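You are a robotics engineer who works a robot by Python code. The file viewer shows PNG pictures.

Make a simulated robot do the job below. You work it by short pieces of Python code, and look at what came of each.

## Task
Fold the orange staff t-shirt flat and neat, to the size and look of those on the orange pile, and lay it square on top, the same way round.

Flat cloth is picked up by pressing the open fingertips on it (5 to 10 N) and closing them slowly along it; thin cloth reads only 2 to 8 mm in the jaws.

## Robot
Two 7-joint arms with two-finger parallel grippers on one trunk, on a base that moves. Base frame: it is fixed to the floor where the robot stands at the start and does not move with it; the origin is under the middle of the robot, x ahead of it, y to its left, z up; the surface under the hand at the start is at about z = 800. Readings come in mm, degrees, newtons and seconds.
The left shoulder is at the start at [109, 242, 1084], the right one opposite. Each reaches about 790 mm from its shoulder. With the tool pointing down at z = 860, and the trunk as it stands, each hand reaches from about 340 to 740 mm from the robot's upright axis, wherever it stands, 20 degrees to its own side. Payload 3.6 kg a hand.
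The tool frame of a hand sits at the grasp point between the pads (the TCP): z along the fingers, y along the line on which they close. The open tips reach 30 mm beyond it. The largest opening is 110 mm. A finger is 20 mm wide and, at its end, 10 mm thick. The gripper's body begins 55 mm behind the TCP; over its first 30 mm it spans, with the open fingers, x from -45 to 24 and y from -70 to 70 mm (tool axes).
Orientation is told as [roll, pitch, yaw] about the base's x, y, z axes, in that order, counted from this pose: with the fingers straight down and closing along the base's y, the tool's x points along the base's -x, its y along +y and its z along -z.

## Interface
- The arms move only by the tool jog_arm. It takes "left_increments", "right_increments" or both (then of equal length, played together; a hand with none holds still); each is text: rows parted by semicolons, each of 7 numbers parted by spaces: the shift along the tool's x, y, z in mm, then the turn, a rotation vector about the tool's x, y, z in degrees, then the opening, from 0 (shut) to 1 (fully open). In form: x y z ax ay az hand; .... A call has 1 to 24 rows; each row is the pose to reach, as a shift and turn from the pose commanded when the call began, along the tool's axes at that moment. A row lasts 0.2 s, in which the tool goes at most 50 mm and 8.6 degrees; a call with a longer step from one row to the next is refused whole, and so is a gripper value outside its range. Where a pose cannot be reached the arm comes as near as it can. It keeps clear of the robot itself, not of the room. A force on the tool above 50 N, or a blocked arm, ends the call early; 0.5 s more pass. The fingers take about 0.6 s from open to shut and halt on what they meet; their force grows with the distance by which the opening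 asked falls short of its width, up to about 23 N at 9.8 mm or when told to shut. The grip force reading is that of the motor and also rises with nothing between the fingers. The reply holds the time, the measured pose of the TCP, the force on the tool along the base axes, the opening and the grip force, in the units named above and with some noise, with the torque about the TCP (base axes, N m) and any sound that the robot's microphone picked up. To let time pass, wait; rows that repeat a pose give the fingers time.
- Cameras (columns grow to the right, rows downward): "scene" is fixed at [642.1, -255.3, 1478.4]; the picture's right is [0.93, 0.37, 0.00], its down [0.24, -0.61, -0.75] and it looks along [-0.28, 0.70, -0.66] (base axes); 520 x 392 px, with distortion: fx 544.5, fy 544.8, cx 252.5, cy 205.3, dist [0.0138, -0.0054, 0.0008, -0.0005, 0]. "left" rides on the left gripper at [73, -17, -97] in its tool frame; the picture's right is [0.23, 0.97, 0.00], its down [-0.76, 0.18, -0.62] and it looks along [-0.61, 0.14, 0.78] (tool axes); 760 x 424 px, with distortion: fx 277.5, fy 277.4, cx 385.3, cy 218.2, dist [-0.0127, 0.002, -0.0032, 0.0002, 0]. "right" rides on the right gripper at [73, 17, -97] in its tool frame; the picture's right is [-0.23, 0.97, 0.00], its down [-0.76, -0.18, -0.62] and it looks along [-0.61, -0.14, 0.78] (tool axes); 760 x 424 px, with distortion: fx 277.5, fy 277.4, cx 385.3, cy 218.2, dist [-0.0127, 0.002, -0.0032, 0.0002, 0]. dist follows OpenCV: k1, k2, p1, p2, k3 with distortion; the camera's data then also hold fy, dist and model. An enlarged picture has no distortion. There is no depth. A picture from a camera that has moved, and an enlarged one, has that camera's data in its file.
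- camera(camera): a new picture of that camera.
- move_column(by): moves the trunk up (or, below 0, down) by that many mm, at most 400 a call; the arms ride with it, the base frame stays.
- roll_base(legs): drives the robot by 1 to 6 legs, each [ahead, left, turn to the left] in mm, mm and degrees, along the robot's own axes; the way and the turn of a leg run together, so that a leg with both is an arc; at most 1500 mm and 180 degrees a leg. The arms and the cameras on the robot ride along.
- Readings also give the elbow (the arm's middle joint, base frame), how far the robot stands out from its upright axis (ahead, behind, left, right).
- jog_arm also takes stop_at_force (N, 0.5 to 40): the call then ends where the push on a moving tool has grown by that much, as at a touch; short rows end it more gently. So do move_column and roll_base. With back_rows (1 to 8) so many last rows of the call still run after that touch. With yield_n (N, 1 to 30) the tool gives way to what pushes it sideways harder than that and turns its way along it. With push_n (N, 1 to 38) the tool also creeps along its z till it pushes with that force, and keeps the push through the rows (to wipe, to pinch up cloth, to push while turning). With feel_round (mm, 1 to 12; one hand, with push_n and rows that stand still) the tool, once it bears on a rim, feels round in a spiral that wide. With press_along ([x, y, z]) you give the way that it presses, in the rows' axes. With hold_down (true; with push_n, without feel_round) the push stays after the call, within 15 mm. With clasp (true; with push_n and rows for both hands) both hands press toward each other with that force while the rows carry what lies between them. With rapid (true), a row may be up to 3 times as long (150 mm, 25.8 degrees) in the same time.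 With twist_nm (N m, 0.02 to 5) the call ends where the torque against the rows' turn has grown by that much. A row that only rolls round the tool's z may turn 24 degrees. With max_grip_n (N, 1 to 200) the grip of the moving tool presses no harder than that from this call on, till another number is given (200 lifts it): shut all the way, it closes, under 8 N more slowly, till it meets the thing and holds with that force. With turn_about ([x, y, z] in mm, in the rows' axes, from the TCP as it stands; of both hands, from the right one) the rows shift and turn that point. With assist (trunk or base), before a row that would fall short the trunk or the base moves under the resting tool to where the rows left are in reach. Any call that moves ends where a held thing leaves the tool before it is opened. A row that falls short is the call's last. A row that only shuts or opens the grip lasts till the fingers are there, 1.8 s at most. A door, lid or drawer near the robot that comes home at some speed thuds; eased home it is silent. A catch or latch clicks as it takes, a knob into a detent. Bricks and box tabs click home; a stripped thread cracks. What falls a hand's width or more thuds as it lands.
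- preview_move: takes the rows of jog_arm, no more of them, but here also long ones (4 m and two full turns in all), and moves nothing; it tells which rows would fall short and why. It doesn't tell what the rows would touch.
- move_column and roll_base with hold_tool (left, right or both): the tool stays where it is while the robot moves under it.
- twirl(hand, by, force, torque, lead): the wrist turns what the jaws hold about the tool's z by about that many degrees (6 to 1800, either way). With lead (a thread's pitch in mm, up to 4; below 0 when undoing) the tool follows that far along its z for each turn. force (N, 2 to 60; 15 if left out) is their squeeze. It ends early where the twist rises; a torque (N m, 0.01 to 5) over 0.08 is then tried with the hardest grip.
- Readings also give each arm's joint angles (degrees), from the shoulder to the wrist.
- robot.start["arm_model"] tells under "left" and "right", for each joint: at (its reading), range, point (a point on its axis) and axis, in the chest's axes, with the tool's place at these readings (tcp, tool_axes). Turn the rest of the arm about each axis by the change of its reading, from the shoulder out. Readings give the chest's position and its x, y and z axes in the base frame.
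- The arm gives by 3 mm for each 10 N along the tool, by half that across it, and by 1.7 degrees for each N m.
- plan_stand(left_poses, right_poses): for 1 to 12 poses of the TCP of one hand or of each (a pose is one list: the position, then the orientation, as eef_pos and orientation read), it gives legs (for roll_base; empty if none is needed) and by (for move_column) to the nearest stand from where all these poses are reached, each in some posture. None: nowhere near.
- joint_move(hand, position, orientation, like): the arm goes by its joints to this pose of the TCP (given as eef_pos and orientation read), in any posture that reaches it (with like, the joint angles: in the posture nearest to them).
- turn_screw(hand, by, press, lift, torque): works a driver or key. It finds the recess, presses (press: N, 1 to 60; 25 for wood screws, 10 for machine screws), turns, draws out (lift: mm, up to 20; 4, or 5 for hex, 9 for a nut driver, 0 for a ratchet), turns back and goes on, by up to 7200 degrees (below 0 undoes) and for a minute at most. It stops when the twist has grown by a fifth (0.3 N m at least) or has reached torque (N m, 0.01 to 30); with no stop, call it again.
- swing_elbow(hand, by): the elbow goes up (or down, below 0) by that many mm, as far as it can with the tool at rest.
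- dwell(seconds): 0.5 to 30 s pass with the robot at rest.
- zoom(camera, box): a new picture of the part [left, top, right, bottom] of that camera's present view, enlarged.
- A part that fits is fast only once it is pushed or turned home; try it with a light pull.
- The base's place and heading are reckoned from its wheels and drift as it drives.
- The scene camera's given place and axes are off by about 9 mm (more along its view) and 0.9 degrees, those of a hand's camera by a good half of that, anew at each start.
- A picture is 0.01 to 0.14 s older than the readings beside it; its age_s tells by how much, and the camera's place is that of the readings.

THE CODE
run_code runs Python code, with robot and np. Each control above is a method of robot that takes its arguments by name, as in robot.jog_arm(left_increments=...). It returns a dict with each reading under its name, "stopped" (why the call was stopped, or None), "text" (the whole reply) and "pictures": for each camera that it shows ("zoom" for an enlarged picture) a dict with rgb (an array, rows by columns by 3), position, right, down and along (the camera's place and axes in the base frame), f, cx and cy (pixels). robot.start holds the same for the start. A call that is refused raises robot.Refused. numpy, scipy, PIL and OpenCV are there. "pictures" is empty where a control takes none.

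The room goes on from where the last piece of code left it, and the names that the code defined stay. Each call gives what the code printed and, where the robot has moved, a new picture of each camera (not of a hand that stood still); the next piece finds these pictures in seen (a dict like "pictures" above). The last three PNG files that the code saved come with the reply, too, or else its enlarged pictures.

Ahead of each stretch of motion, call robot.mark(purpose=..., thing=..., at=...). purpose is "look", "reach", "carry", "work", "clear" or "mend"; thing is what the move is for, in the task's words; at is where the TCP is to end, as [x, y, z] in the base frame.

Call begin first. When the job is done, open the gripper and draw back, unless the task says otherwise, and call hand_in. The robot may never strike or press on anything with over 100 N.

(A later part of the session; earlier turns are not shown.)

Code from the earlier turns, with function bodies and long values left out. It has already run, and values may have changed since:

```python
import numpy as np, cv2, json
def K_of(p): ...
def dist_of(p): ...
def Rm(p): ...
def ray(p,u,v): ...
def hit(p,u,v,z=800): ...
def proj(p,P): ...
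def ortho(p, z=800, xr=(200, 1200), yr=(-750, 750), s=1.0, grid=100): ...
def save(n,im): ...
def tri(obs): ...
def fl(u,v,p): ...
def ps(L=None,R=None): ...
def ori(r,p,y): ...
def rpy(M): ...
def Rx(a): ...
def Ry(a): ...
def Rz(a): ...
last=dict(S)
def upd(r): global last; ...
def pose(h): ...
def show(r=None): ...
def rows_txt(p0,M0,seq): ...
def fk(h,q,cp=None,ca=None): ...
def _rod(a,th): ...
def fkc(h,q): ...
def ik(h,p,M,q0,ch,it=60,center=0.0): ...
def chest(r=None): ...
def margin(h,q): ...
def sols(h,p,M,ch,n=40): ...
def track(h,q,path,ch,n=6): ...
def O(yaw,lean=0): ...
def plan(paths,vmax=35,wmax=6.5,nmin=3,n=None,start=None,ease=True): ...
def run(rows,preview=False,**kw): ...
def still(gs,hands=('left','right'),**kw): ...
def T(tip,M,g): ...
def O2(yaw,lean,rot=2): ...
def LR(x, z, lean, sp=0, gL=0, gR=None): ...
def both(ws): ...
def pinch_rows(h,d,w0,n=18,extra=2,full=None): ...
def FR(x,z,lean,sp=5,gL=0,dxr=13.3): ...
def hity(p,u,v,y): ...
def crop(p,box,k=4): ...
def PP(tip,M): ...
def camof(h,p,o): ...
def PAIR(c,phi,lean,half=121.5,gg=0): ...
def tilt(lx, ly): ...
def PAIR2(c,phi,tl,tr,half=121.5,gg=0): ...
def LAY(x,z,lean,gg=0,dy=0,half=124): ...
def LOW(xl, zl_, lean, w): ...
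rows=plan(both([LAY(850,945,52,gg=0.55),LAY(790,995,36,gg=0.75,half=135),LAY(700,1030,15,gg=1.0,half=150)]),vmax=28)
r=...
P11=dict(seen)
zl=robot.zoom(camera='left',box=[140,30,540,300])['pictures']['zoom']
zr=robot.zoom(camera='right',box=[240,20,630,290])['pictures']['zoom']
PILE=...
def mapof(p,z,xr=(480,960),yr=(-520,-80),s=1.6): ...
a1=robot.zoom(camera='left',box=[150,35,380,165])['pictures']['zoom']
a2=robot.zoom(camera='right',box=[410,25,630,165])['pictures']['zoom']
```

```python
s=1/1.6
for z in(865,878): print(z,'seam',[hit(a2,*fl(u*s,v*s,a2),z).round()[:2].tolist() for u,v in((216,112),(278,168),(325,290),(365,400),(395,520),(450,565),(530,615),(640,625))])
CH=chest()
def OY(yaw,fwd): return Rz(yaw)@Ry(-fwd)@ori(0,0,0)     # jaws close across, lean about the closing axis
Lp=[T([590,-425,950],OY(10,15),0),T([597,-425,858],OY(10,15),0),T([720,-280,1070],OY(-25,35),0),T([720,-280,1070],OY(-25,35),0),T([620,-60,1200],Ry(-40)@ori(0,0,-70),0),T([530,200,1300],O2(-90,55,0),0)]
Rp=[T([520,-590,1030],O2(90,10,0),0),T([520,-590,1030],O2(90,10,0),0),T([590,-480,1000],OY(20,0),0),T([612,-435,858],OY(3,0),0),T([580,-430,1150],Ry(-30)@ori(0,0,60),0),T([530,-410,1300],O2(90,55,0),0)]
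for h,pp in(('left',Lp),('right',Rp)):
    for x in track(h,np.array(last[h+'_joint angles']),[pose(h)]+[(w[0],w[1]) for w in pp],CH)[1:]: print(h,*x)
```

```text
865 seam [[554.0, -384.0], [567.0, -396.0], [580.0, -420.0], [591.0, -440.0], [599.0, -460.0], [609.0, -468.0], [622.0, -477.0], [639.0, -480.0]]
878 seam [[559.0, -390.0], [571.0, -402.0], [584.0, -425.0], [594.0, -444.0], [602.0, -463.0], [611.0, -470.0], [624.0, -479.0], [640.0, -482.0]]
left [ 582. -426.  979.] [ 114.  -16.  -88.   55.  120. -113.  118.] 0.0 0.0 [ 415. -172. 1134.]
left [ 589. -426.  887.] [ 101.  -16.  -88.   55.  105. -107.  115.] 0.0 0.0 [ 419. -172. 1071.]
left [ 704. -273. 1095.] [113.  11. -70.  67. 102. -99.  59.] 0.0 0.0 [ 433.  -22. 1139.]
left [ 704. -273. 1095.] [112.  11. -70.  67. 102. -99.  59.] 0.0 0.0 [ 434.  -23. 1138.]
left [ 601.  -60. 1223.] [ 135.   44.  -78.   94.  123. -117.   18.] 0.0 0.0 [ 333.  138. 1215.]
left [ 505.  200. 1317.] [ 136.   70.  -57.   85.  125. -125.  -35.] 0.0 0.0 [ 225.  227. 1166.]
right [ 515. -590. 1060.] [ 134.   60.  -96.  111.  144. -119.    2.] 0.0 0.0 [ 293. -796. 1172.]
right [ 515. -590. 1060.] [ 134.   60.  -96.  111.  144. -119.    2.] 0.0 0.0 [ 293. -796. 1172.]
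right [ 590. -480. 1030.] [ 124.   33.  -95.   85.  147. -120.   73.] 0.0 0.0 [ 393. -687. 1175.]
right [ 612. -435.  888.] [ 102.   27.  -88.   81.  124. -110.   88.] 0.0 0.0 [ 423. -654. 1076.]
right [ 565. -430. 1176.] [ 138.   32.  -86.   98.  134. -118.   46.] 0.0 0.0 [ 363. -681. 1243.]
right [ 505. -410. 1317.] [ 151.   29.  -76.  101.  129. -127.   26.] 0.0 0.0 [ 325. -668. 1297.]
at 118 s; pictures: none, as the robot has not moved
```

```python
g4=46/110
robot.mark(purpose='mend',thing='orange staff t-shirt',at=[575,-425,950])
rows=plan({'left':[T([640,-270,1000],Ry(-15)@ori(0,0,-40),0.7),T([590,-425,925],OY(14,15),g4)],
           'right':[T([610,-550,1030],O2(90,10,-15),0.8),T([560,-620,1030],O2(90,8,-30),0.5)]},vmax=30,wmax=7.5)
r=run(rows,preview=True)
if 'every row' in r['text']:
    r=run(rows); show(r)
```

```text
preview 16 rows: every row is in reach
t 121.3 stopped None base [18.0, -298.2, 0.5] chest [110.0, -301.0, 1089.7]
  left [582.7, -426.4, 953.5] [0.3, -15.0, 14.2] F [-0.5, 0.0, 0.0] w 47.2 gf 0.0 q [124.1, -19.1, -110.6, 54.7, 134.2, -93.9, 112.3] el [400.1, -184.9, 1171.9]
  right [556.3, -617.8, 1060.1] [-7.9, -0.3, 59.9] F [-0.1, 0.1, -0.1] w 56.2 gf 0.1 q [121.4, 54.9, -82.9, 97.8, 146.4, -136.2, 35.0] el [324.8, -779.9, 1147.8]
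at 121 s; pictures: scene, right, left
```

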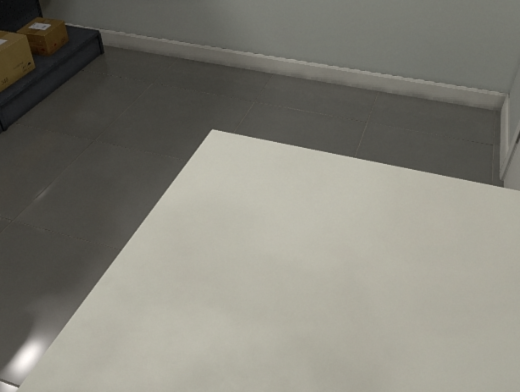

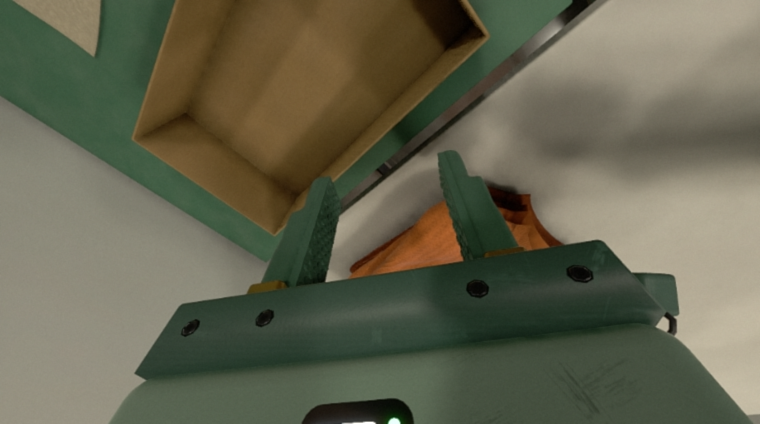

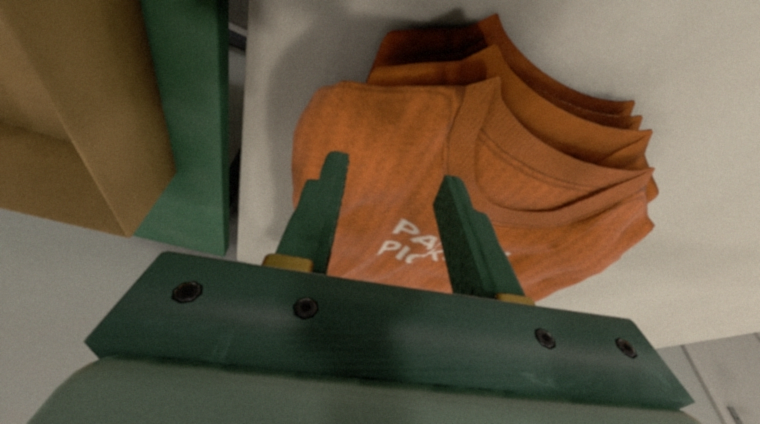

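```python
P12=dict(seen)
zl=robot.zoom(camera='left',box=[280,0,680,230])['pictures']['zoom']
save('z1.png',cv2.resize(zl['rgb'][::-1,::-1],None,fx=1.7,fy=1.7,interpolation=cv2.INTER_CUBIC))
print('tip R',tri([(P12['left'],498,77),(a2,*fl(216*s,112*s,a2))]),'rib base',tri([(P12['left'],466,86),(a2,*fl(278*s,168*s,a2))]))
print('tip L',tri([(P12['left'],653,168),(a1,*fl(1108*s,163*s,a1))]))
save('o1.png',mapof(P12['left'],870))
```

```text
tip R (array([ 545.4, -371.5,  843.8]), [1.5, 1.5]) rib base (array([ 559.8, -385.2,  844.1]), [1.1, 1.1])
tip L (array([ 539. , -226.2,  860.5]), [3.3, 3.3])
at 121 s; pictures: z1.png, o1.png
```

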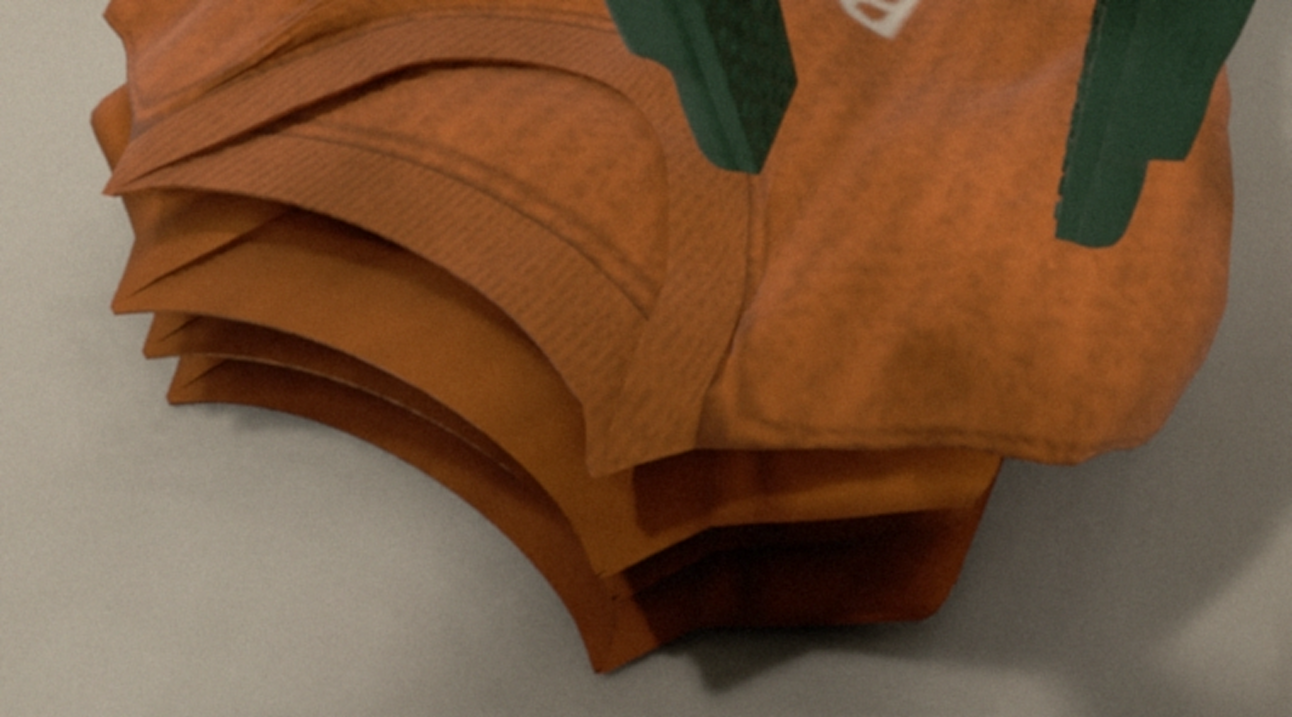

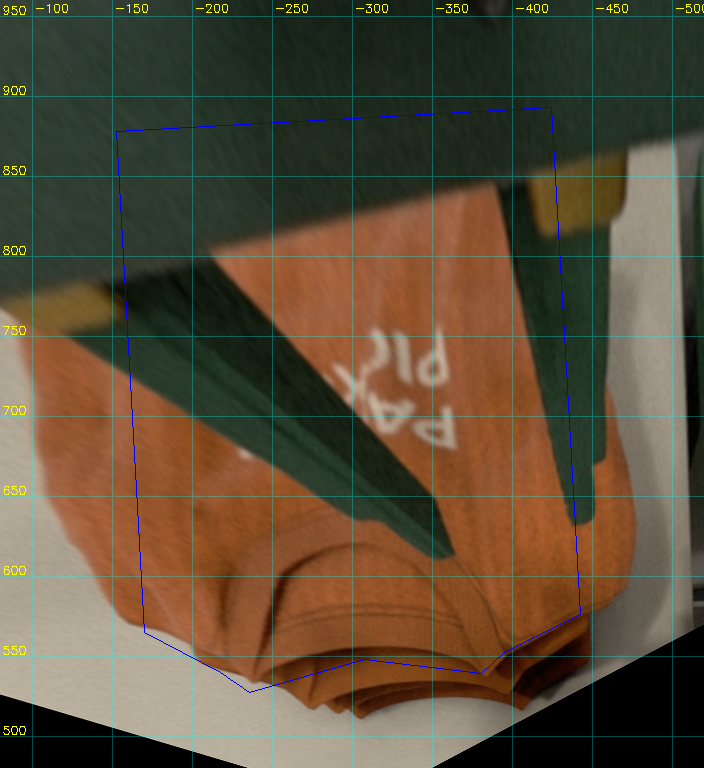

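```python
robot.mark(purpose='mend',thing='orange staff t-shirt',at=[584,-418,885])
Ms=Rx(-4)@OY(10,13)
rows=plan({'left':[T([592,-418,872],Ms,g4)]},vmax=16)
r=run(rows,preview=True)
if 'every row' in r['text']:
    r=run(rows,stop_at_force=4); show(r)
    pa=[float(x) for x in pose('left')[1].T@np.array([0,0,-1.])]
    r=still([g4]*7,hands=('left',),push_n=6,press_along=pa); show(r)
    p,M=pose('left'); print('tips',p+30*M[:,2]+28*M[:,1],p+30*M[:,2]-28*M[:,1],r['left_moment'])
    zl=robot.zoom(camera='left',box=[280,70,540,230])['pictures']['zoom']; save('z1.png',zl['rgb'][::-1,::-1])
```

```text
preview 6 rows: every row is in reach
t 123.8 stopped None base [18.0, -298.2, 0.5] chest [109.9, -301.0, 1089.6]
  left [585.2, -417.4, 901.2] [-4.2, -12.4, 10.8] F [-0.6, -0.1, 0.0] w 47.2 gf 0.0 q [117.9, -13.4, -110.6, 62.0, 125.2, -83.3, 107.6] el [418.9, -156.0, 1145.0]
  right [556.3, -617.8, 1060.2] [-7.9, -0.3, 59.9] F [-0.1, -0.1, -0.2] w 56.2 gf 0.0 q [121.4, 54.9, -82.9, 97.8, 146.4, -136.2, 35.0] el [324.8, -779.9, 1147.8]
t 126.1 stopped None base [18.0, -298.2, 0.5] chest [109.4, -301.3, 1089.7]
  left [585.1, -417.9, 891.2] [-4.0, -12.4, 10.7] F [-0.1, -1.9, 7.0] w 45.7 gf 0.1 q [116.7, -13.7, -111.0, 61.6, 124.0, -82.6, 107.4] el [420.1, -157.0, 1137.9]
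  right [555.8, -618.0, 1060.3] [-7.9, -0.3, 59.9] F [0.0, -0.2, 0.0] w 56.2 gf 0.1 q [121.3, 54.9, -82.9, 97.8, 146.4, -136.2, 35.0] el [324.8, -779.9, 1147.8]
tips [ 587.  -391.2  860.1] [ 596.6 -446.3  863.9] [0.14, 0.0, 0.03]
at 126 s; pictures: scene, left, z1.png
```

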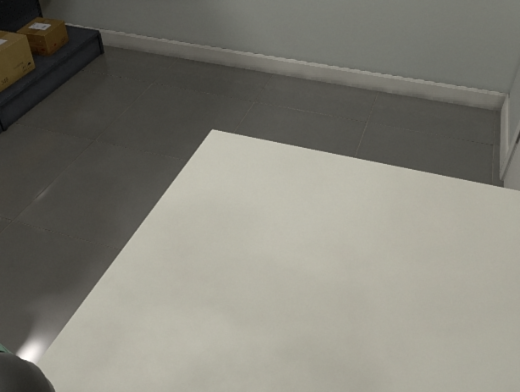

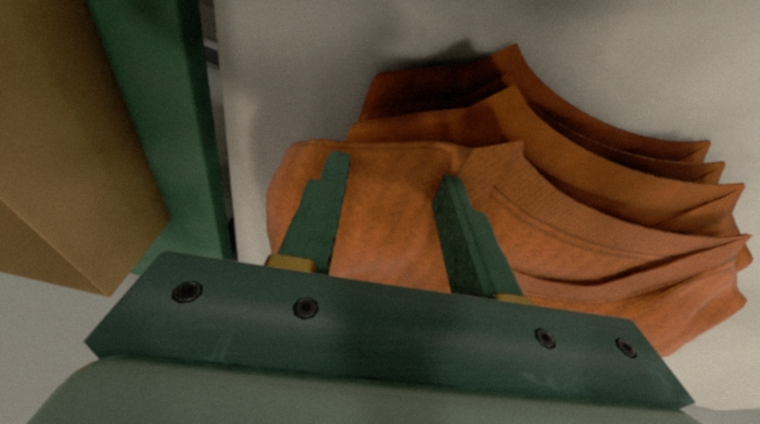

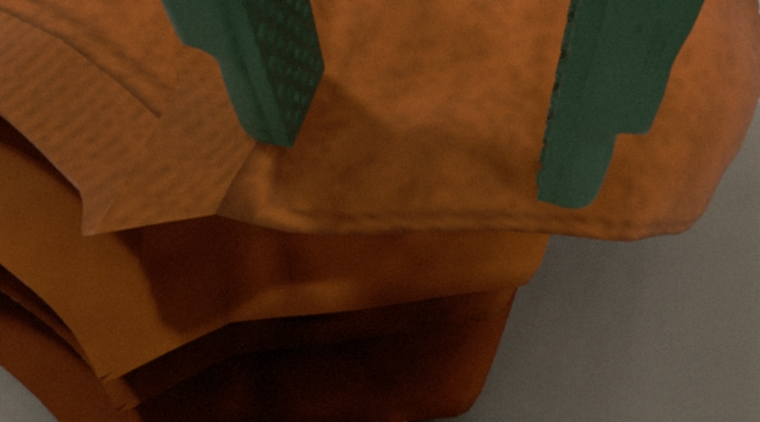

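```python
p,M=pose('left'); tip=p+30*M[:,2]
seq=[T(tip+[0,0,-1],Rx(2.2)@M,g4),T(tip+[0,0,-2],Rx(4.4)@M,g4)]; seq+=[seq[-1]]*2
r=run({'left':seq},push_n=6,press_along=pa); show(r); print(r['left_moment'])
pa=[float(x) for x in pose('left')[1].T@np.array([0,0,-1.])]
r=still(list(np.linspace(g4,0,9)[1:])+[0,0],hands=('left',),push_n=6,press_along=pa,max_grip_n=22); show(r)
zl=robot.zoom(camera='left',box=[280,70,540,230])['pictures']['zoom']; save('z1.png',zl['rgb'][::-1,::-1])
```

```text
t 127.2 stopped None base [18.0, -298.2, 0.5] chest [109.6, -301.2, 1089.7]
  left [585.6, -420.1, 889.3] [0.3, -12.9, 9.9] F [0.6, -1.5, 4.9] w 46.1 gf 0.0 q [116.2, -17.4, -112.0, 56.4, 126.7, -87.8, 107.1] el [412.7, -175.8, 1134.0]
  right [556.0, -617.8, 1060.4] [-7.9, -0.3, 59.9] F [-0.1, 0.0, 0.1] w 56.2 gf 0.0 q [121.4, 54.9, -82.9, 97.8, 146.4, -136.2, 35.0] el [324.8, -779.9, 1147.8]
[0.01, -0.04, 0.01]
t 135.8 stopped None base [18.0, -298.2, 0.5] chest [109.4, -301.1, 1089.7]
  left [585.4, -419.2, 889.3] [0.3, -13.1, 9.8] F [-0.3, 0.4, 6.0] w 7.6 gf 2.8 q [116.2, -17.2, -112.0, 56.8, 126.3, -87.7, 107.4] el [413.9, -175.0, 1134.0]
  right [555.8, -617.7, 1060.5] [-7.9, -0.3, 59.9] F [-0.1, -0.2, -0.1] w 56.2 gf 0.0 q [121.4, 54.9, -82.9, 97.8, 146.4, -136.2, 35.0] el [324.8, -779.9, 1147.8]
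at 137 s; pictures: scene, left, z1.png
```

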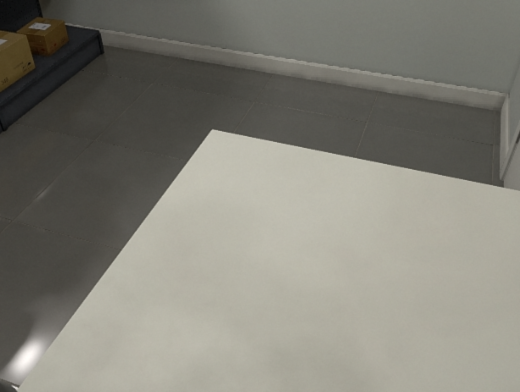

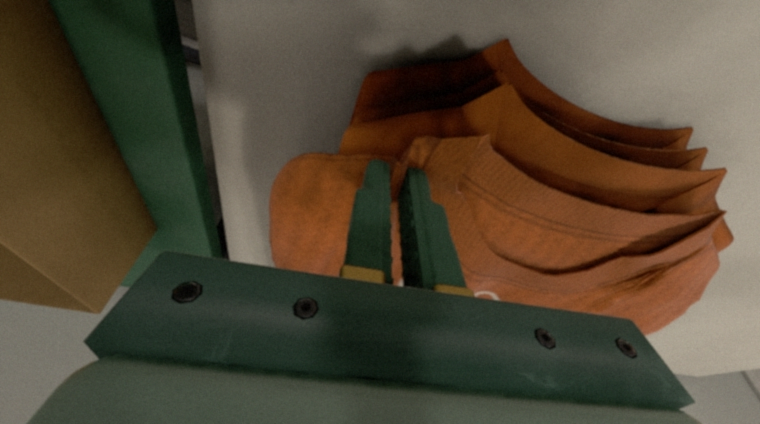

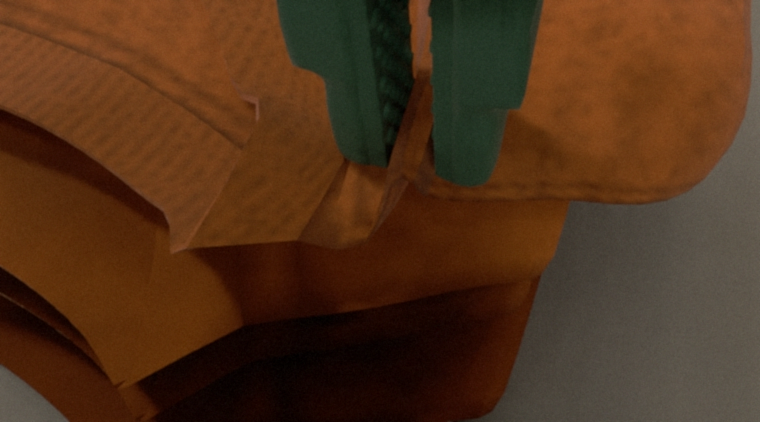

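```python
r=still([0,0,0],hands=('left',),max_grip_n=20); show(r)
robot.mark(purpose='mend',thing='orange staff t-shirt',at=[605,-400,950])
rows=plan({'left':[T([594,-418,880],OY(10,14),0),T([615,-400,925],OY(6,18),0)]},vmax=16)
r=run(rows); show(r)
zl=robot.zoom(camera='left',box=[230,20,560,250])['pictures']['zoom']; save('z1.png',cv2.resize(zl['rgb'][::-1,::-1],None,fx=1.5,fy=1.5,interpolation=cv2.INTER_CUBIC))
zr=robot.zoom(camera='right',box=[340,160,580,290])['pictures']['zoom']; save('z2.png',zr['rgb'][::-1,::-1])
```

```text
t 137.4 stopped None base [18.0, -298.2, 0.5] chest [109.3, -301.1, 1089.8]
  left [585.3, -419.5, 889.3] [0.4, -13.1, 9.8] F [-0.9, 0.6, 6.6] w 3.8 gf 23.3 q [116.2, -17.3, -112.0, 56.6, 126.4, -87.9, 107.4] el [413.1, -176.2, 1134.1]
  right [555.8, -617.8, 1060.6] [-7.9, -0.3, 59.9] F [0.1, 0.0, -0.2] w 56.2 gf 0.1 q [121.4, 54.9, -82.9, 97.8, 146.4, -136.2, 35.0] el [324.8, -779.9, 1147.8]
t 139.6 stopped None base [18.0, -298.2, 0.5] chest [109.9, -301.1, 1089.6]
  left [605.6, -400.8, 952.0] [-0.1, -17.8, 5.9] F [-0.7, -0.2, -0.4] w 3.8 gf 22.9 q [122.5, -12.5, -108.3, 60.8, 125.6, -90.2, 103.9] el [413.9, -152.0, 1169.1]
  right [556.3, -617.8, 1060.2] [-7.9, -0.3, 59.9] F [0.0, 0.1, -0.1] w 56.2 gf 0.1 q [121.4, 54.9, -82.9, 97.8, 146.4, -136.2, 35.0] el [324.8, -779.9, 1147.8]
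at 142 s; pictures: scene, left, z1.png, z2.png
```

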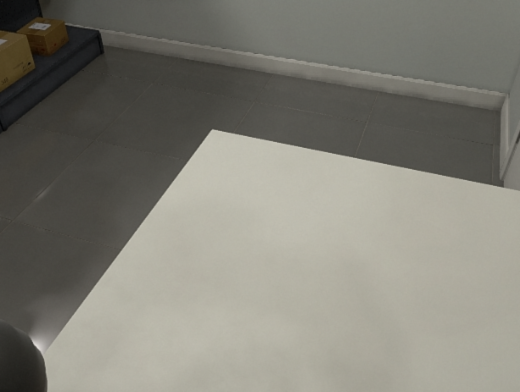

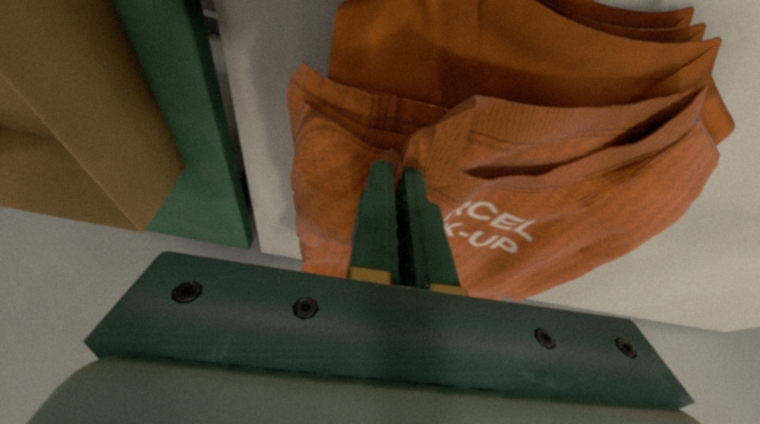

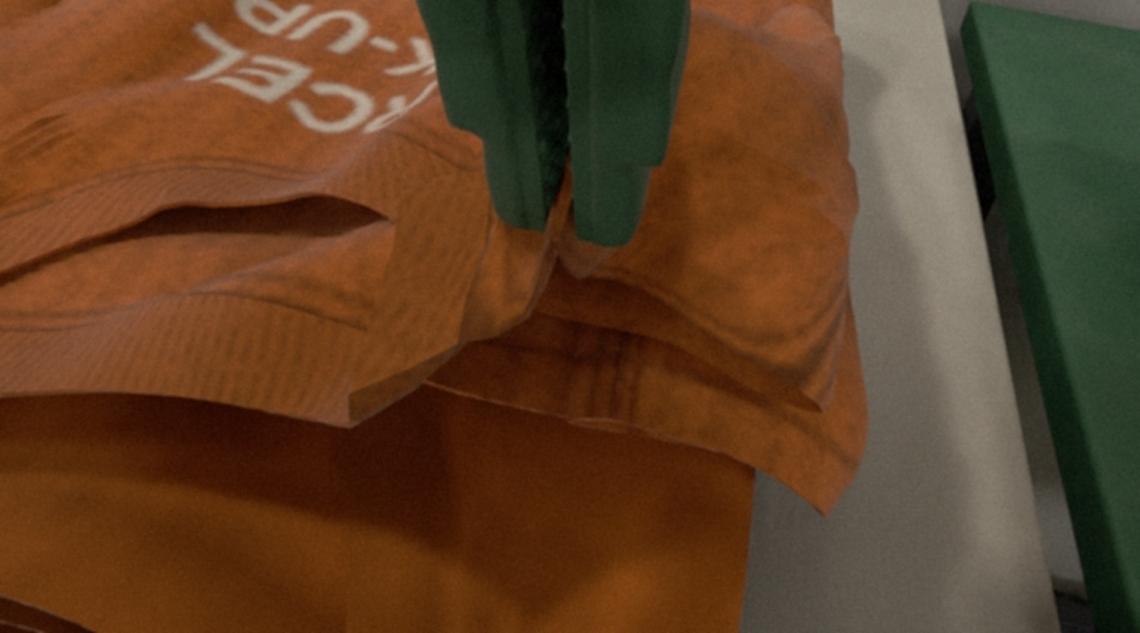

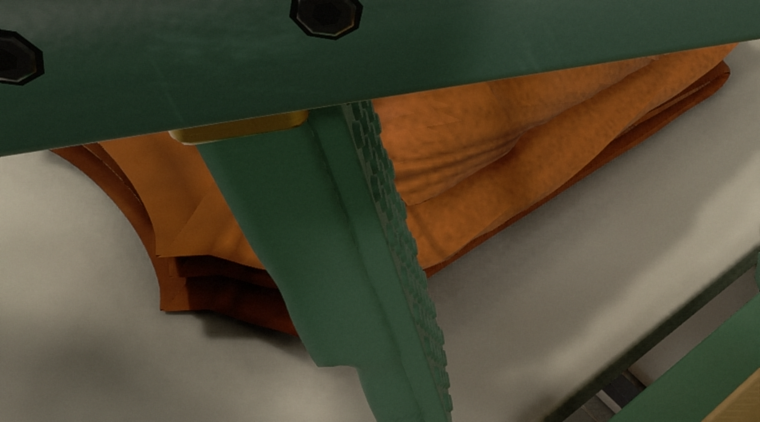

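```python
P13=dict(seen)
save('o1.png',ortho(zl,z=863,xr=(540,740),yr=(-500,-280),s=4,grid=25))
robot.mark(purpose='mend',thing='orange staff t-shirt',at=[700,-270,1075])
rows=plan({'left':[T([720,-275,1050],OY(-25,33),0)],'right':[T([585,-480,985],OY(15,0),0.55)]},vmax=25,wmax=7)
r=run(rows,preview=True)
if 'every row' in r['text']:
    r=run(rows); show(r)
```

```text
preview 11 rows: every row is in reach
t 145.6 stopped None base [18.0, -298.2, 0.5] chest [110.3, -301.2, 1088.7]
  left [705.8, -268.3, 1074.8] [0.0, -33.1, -25.1] F [-1.0, -0.6, -0.7] w 3.6 gf 23.4 q [124.3, 13.5, -94.5, 67.0, 114.7, -81.3, 53.7] el [418.9, -11.9, 1187.0]
  right [584.7, -480.1, 1014.1] [0.0, 0.3, 14.9] F [-0.1, 0.0, 0.2] w 59.0 gf 0.0 q [122.3, 34.4, -94.5, 87.5, 145.0, -119.0, 79.2] el [392.9, -693.1, 1166.0]
at 146 s; pictures: scene, right, left, o1.png
```

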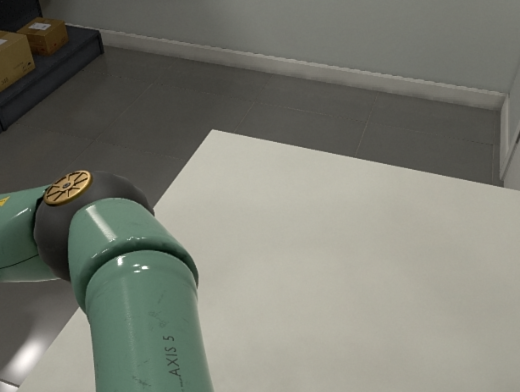

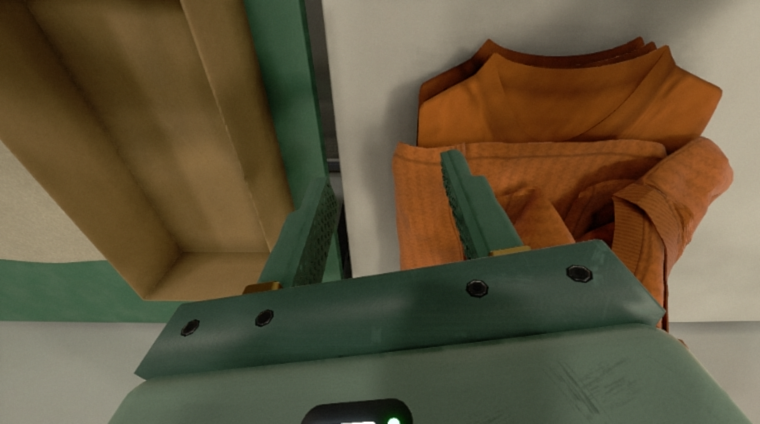

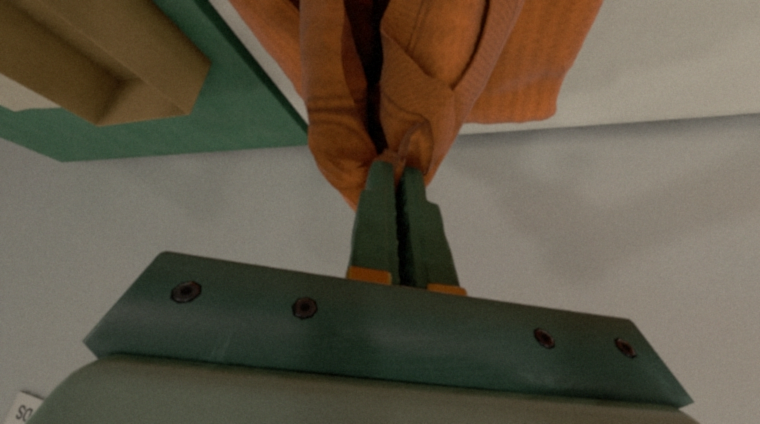

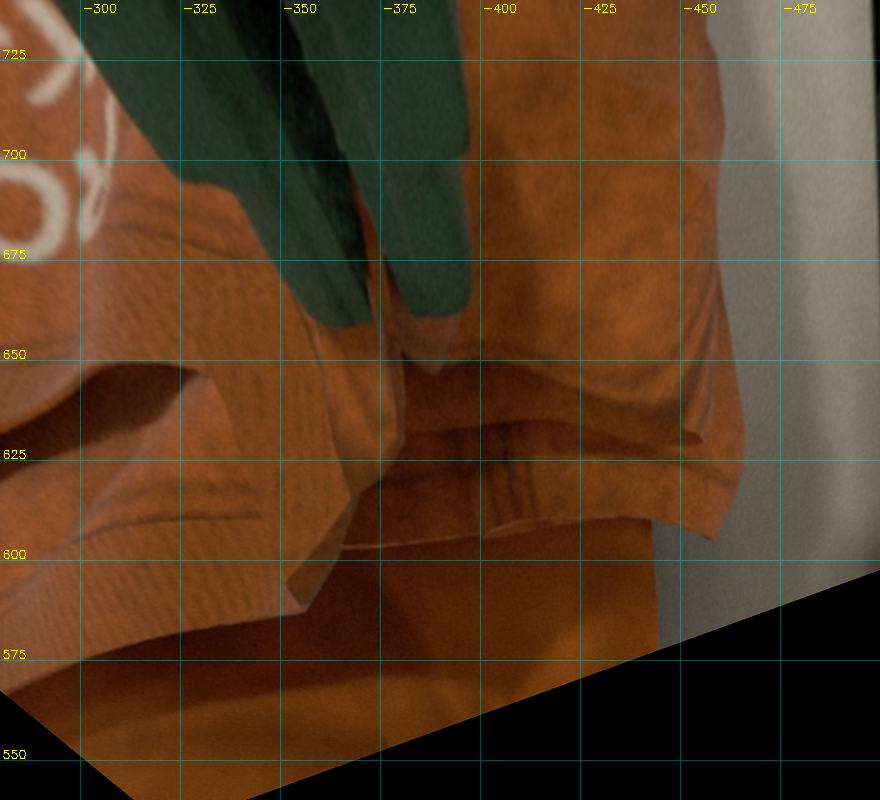

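```python
P14=dict(seen)
zr=robot.zoom(camera='right',box=[380,100,740,280])['pictures']['zoom']
save('z1.png',cv2.resize(zr['rgb'][::-1,::-1],None,fx=1.7,fy=1.7,interpolation=cv2.INTER_CUBIC))
save('o1.png',ortho(zr,z=863,xr=(550,780),yr=(-500,-120),s=3,grid=25))
```

```text
at 147 s; pictures: z1.png, o1.png
```

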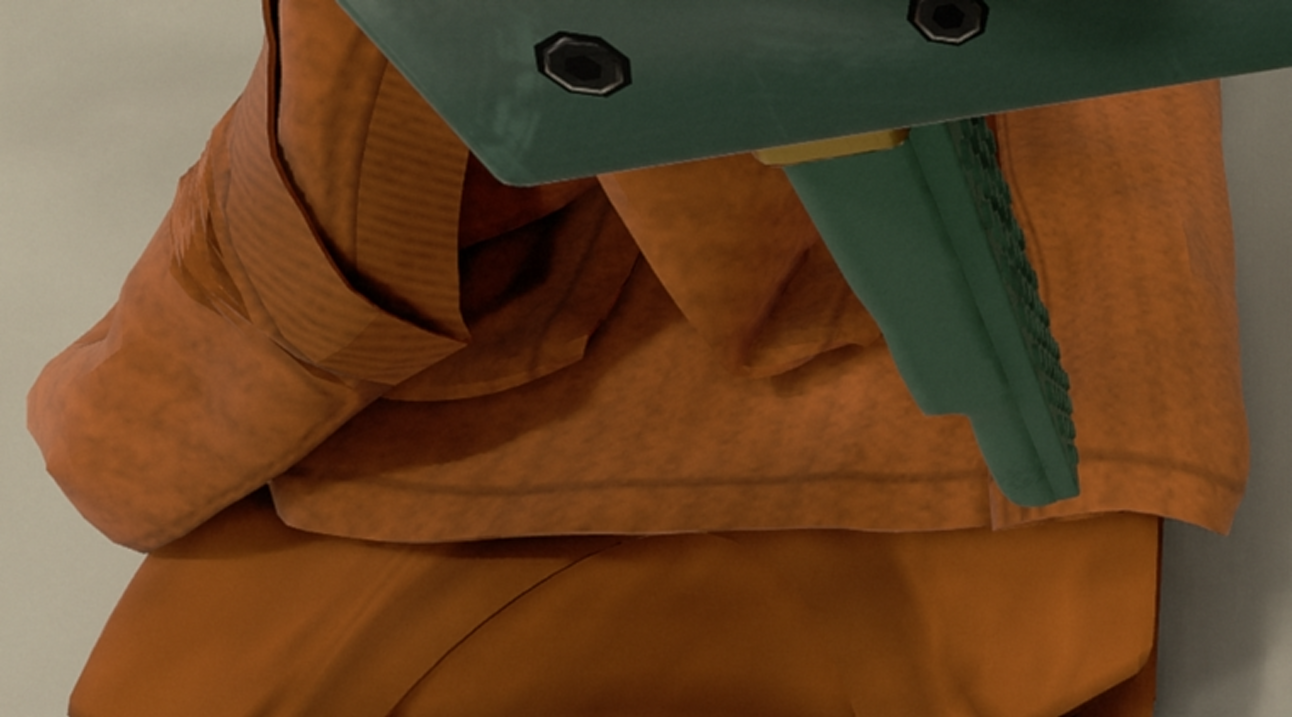

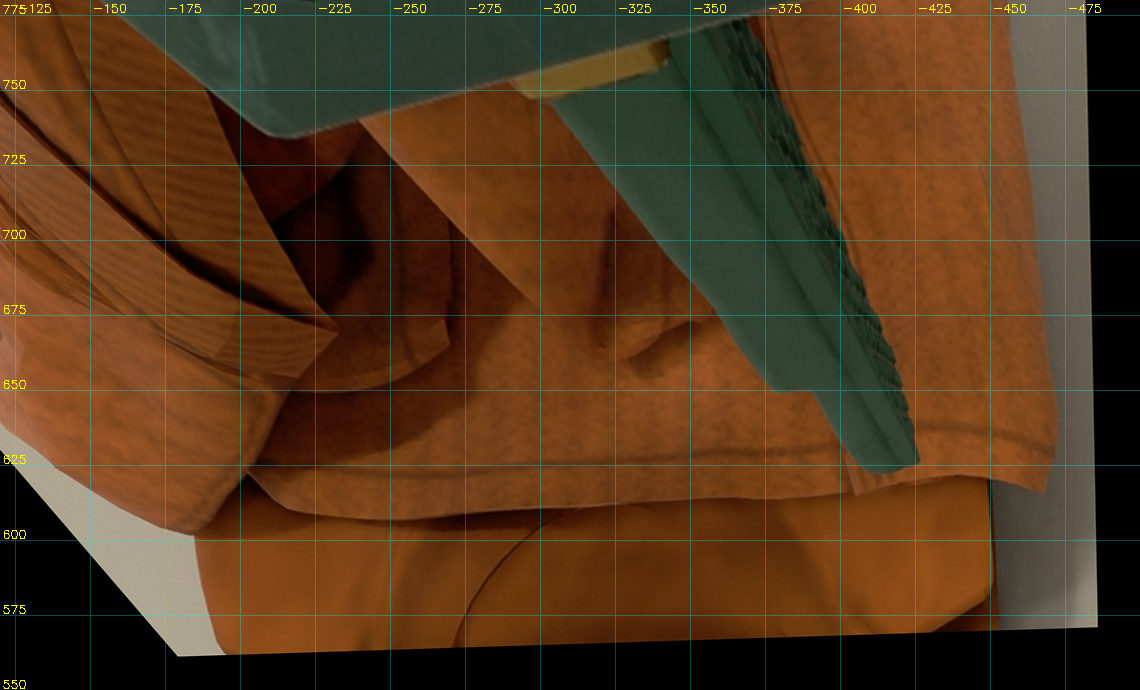

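```python
g5=42/110
robot.mark(purpose='mend',thing='orange staff t-shirt',at=[632,-416,891])
Mh=Rx(-1.2)@OY(4,0)
rows=plan({'right':[T([622,-425,905],OY(6,0),g5),T([632,-416,873],Mh,g5)]},vmax=22)
r=run(rows,preview=True)
if 'every row' in r['text']:
    r=run(rows); show(r)
    zr=robot.zoom(camera='right',box=[270,70,530,230])['pictures']['zoom']; save('z1.png',zr['rgb'][::-1,::-1])
    save('o1.png',ortho(zr,z=863,xr=(580,700),yr=(-490,-350),s=4,grid=10))
```

```text
preview 9 rows: every row is in reach
t 149.0 stopped None base [18.0, -298.2, 0.5] chest [110.3, -301.1, 1088.7]
  left [705.7, -268.5, 1074.7] [0.1, -33.1, -25.0] F [-1.0, -0.4, -0.7] w 3.6 gf 23.3 q [124.3, 13.5, -94.6, 67.0, 114.7, -81.3, 53.8] el [419.0, -13.1, 1188.0]
  right [632.3, -414.9, 902.5] [-1.3, -0.1, 4.1] F [-0.1, 0.1, 0.0] w 43.0 gf 0.0 q [109.4, 20.3, -96.7, 72.9, 128.6, -106.0, 82.1] el [433.0, -621.0, 1106.9]
at 149 s; pictures: scene, right, z1.png, o1.png
```

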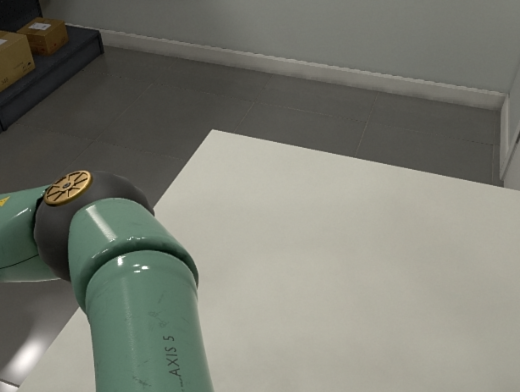

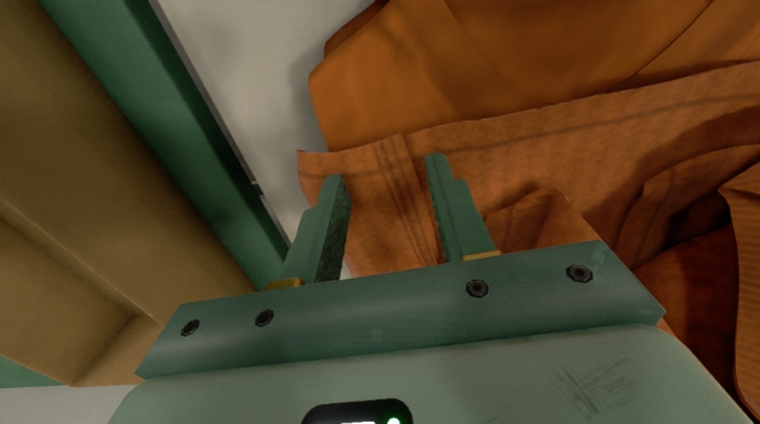

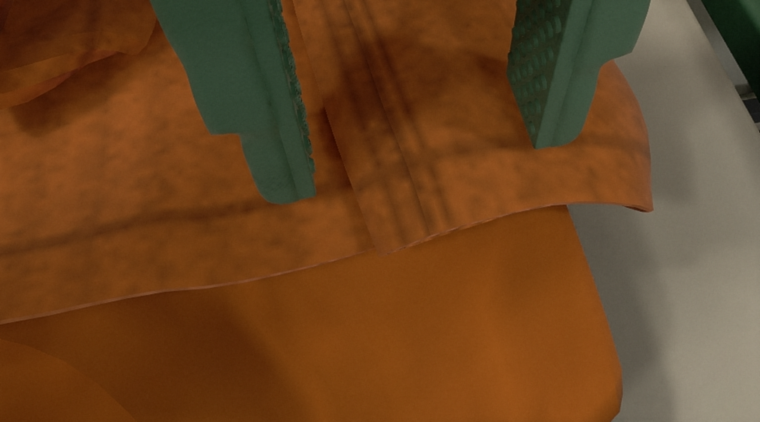

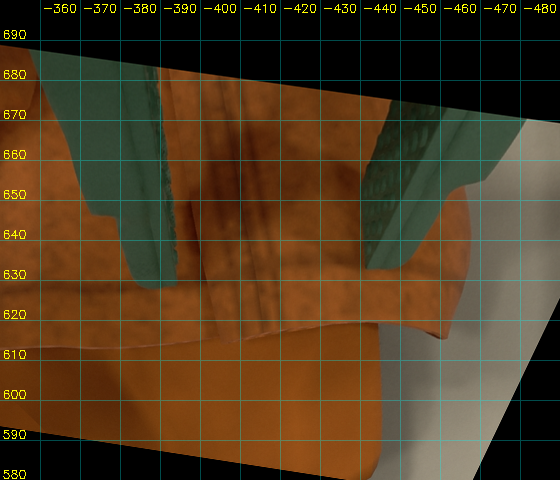

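```python
r=still([g5]*6,hands=('right',),push_n=6); show(r); print(r['right_moment'])
d=Rz(4)@np.array([0,1.,0])
r=run({'right':pinch_rows('right',d,42,n=10)},push_n=6,max_grip_n=22); show(r)
if r['right_grip_force']<12:
    r=still([0,0,0],hands=('right',),max_grip_n=20); show(r)
zr=robot.zoom(camera='right',box=[270,70,530,230])['pictures']['zoom']; save('z1.png',zr['rgb'][::-1,::-1])
```

```text
t 151.1 stopped None base [18.0, -298.2, 0.5] chest [110.0, -301.0, 1088.8]
  left [705.4, -268.3, 1074.8] [0.1, -33.1, -25.0] F [-1.0, -0.3, -0.9] w 3.8 gf 23.2 q [124.3, 13.5, -94.6, 67.0, 114.7, -81.3, 53.8] el [418.9, -13.0, 1186.9]
  right [632.1, -415.8, 891.5] [-1.4, -0.2, 4.1] F [0.2, 0.2, 4.9] w 40.1 gf 0.9 q [108.2, 20.4, -96.8, 73.1, 126.9, -104.9, 81.7] el [433.0, -621.9, 1101.0]
[-0.16, -0.05, 0.02]
t 158.9 stopped None base [18.0, -298.2, 0.5] chest [109.9, -301.2, 1088.8]
  left [705.3, -268.6, 1075.0] [0.1, -33.1, -25.0] F [-0.9, -0.4, -0.7] w 3.6 gf 23.3 q [124.3, 13.5, -94.6, 67.0, 114.7, -81.3, 53.8] el [418.9, -13.0, 1187.9]
  right [631.0, -398.0, 891.9] [-1.4, 0.0, 3.8] F [0.2, -2.4, 5.9] w 5.8 gf 4.8 q [108.2, 17.7, -96.9, 71.4, 127.4, -104.9, 83.0] el [436.9, -608.1, 1101.0]
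t 159.6 stopped None base [18.0, -298.2, 0.5] chest [109.8, -301.2, 1088.8]
  left [705.1, -268.4, 1075.3] [0.1, -33.1, -25.0] F [-0.9, -0.4, -0.7] w 3.6 gf 23.3 q [124.3, 13.5, -94.6, 67.0, 114.7, -81.3, 53.8] el [419.0, -12.9, 1186.9]
  right [630.8, -398.1, 891.7] [-1.6, -0.2, 3.8] F [0.7, -2.2, 7.5] w 3.6 gf 19.0 q [108.2, 17.7, -97.0, 71.6, 127.2, -104.9, 83.2] el [436.9, -608.1, 1101.0]
at 160 s; pictures: scene, right, z1.png
```

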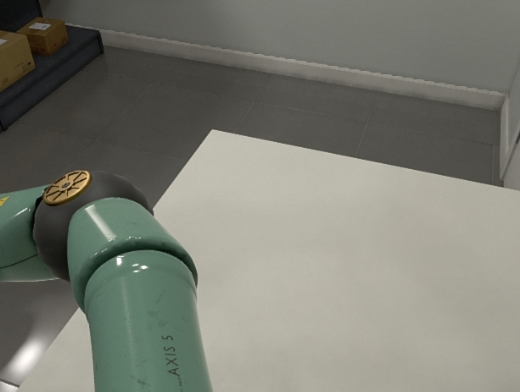

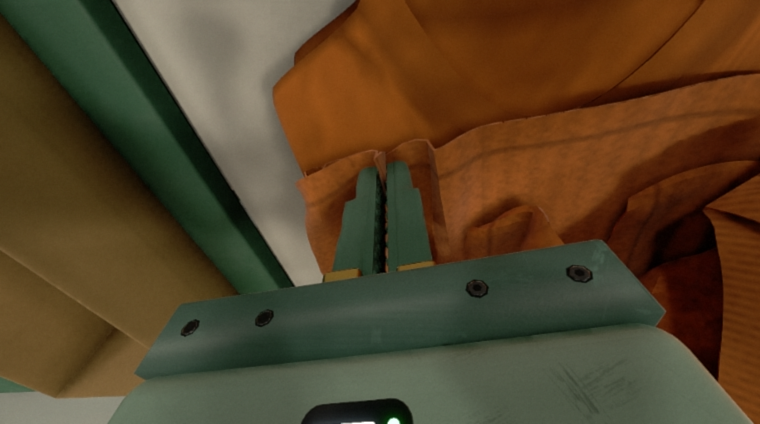

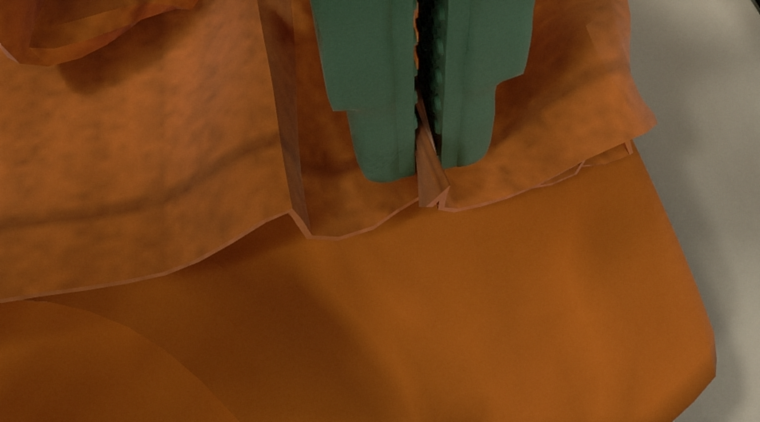

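```python
robot.mark(purpose='mend',thing='orange staff t-shirt',at=[497,190,1320])
Lw=[T([715,-265,1065],Ry(-30)@ori(0,0,-30),0),T([680,-190,1130],Ry(-35)@ori(0,0,-50),0),T([600,-10,1225],Ry(-45)@ori(0,0,-75),0),T([520,190,1305],O2(-90,52,0),0)]
Rw=[T([631,-400,900],OY(6,0),0),T([620,-415,1020],Ry(-10)@ori(0,0,30),0),T([575,-415,1190],Ry(-33)@ori(0,0,65),0),T([520,-410,1305],O2(90,52,0),0)]
rows=plan({'left':Lw,'right':Rw},vmax=30,wmax=6.5)
r=run(rows,preview=True)
if 'every row' in r['text']:
    r=run(rows); show(r)
```

```text
preview 24 rows: every row is in reach
t 164.9 stopped None base [18.0, -298.2, 0.5] chest [110.0, -300.8, 1089.0]
  left [496.7, 190.8, 1323.2] [51.9, 0.0, -90.0] F [-1.7, -1.3, -0.8] w 3.6 gf 23.1 q [152.4, 70.0, -76.2, 83.3, 131.1, -124.0, -34.0] el [209.0, 225.1, 1188.1]
  right [497.6, -412.1, 1321.4] [-51.8, -0.3, 90.5] F [-0.2, 0.1, -0.9] w 3.4 gf 18.6 q [147.1, 27.5, -69.3, 98.8, 135.8, -136.7, 30.7] el [337.0, -661.2, 1287.9]
at 165 s; pictures: scene, right, left
```

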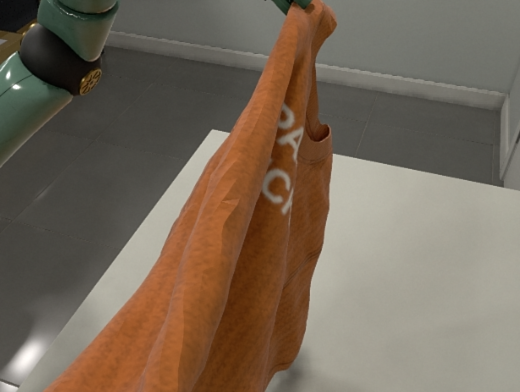

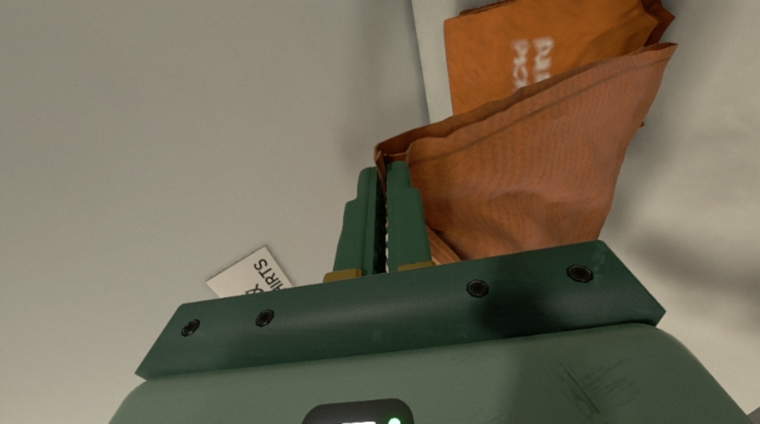

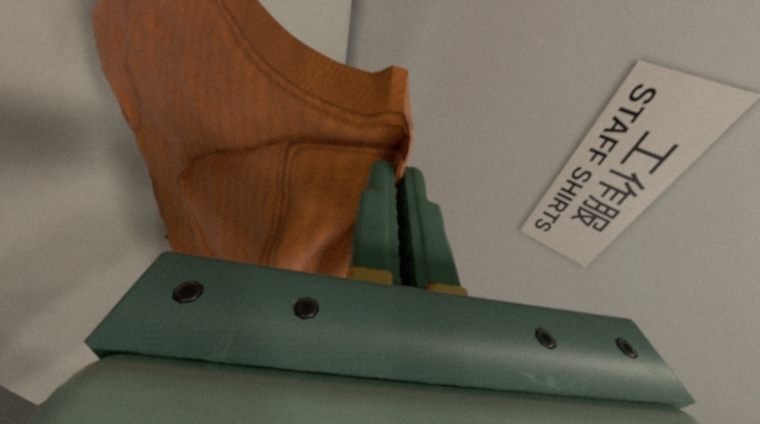

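```python
print('pile far right',hit(seen['right'],444,21,855).round(),'tip',hit(seen['right'],676,17,842).round(),'hem corner',[hit(seen['right'],676,45,z).round() for z in(830,860,890)])
robot.mark(purpose='mend',thing='orange staff t-shirt',at=[480,640,1323])
r=upd(robot.roll_base(legs=[[-15,450,0]])); show(r)
```

```text
pile far right [ 891. -416.  855.] tip [ 528. -384.  842.] hem corner [array([ 521., -351.,  830.]), array([ 515., -358.,  860.]), array([ 509., -366.,  890.])]
t 169.3 stopped None base [0.6, 145.8, 0.2] chest [91.7, 146.8, 1089.0]
  left [482.2, 635.2, 1322.3] [51.9, -0.1, -90.5] F [-1.5, -1.0, -0.9] w 3.6 gf 23.2 q [152.4, 69.9, -76.2, 83.4, 131.1, -124.0, -33.9] el [194.1, 671.0, 1187.9]
  right [479.4, 32.7, 1320.8] [-51.8, -0.2, 90.0] F [-0.2, 0.2, -1.1] w 3.4 gf 18.2 q [147.0, 27.6, -69.3, 98.8, 135.7, -136.6, 30.6] el [316.0, -216.1, 1288.0]
at 170 s; pictures: scene, right, left
```

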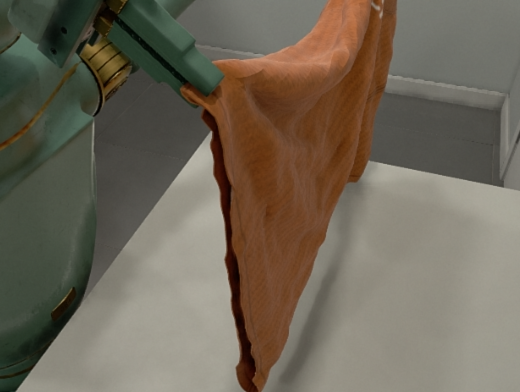

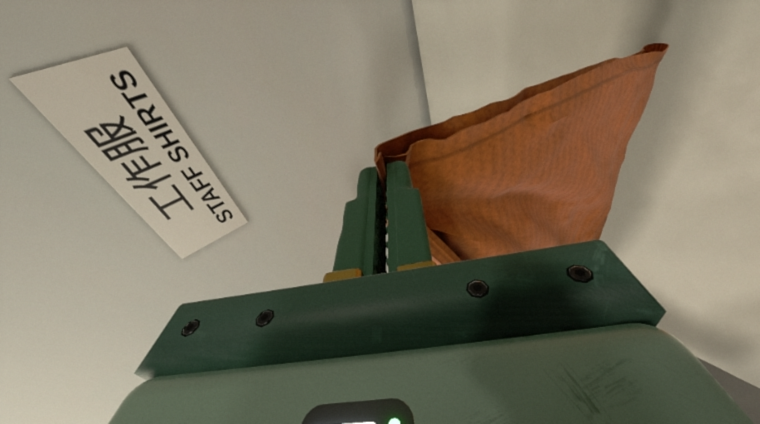

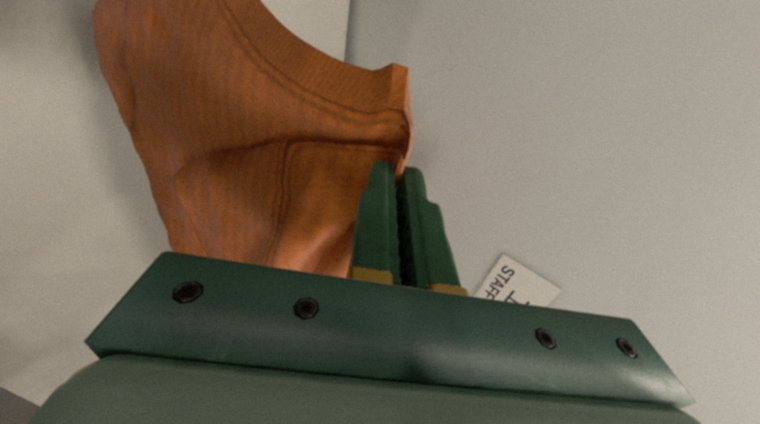

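```python
def W2(l,ll,r_,lr,gl=0,gr=0): return T(l,O2(-90,ll,0),gl),T(r_,O2(90,lr,0),gr)
robot.mark(purpose='mend',thing='orange staff t-shirt',at=[440,560,865])
out=[W2([670,580,1300],66,[660,-28,1335],66),W2([800,560,1285],80,[790,-52,1335],80)]
down=[W2([780,560,1170],68,[755,-52,1270],72),W2([610,560,1000],42,[560,-54,1060],40),W2([450,560,838],20,[335,-54,812],0)]
r=run(plan(both(out+down),vmax=35),preview=True)
if 'every row' in r['text']:
    r=run(plan(both(out),vmax=28)); show(r)
```

```text
preview 31 rows: right hand would fall short: row 23, 24 (row 23: joint 4 at its end (1 is at the shoulder); short by 51.0 mm and 6.0 degrees; the last pose is in reach with the trunk moved by 50.0 mm; with assist the robot looks for a place from which the rows are in reach)
at 171 s; pictures: scene
```

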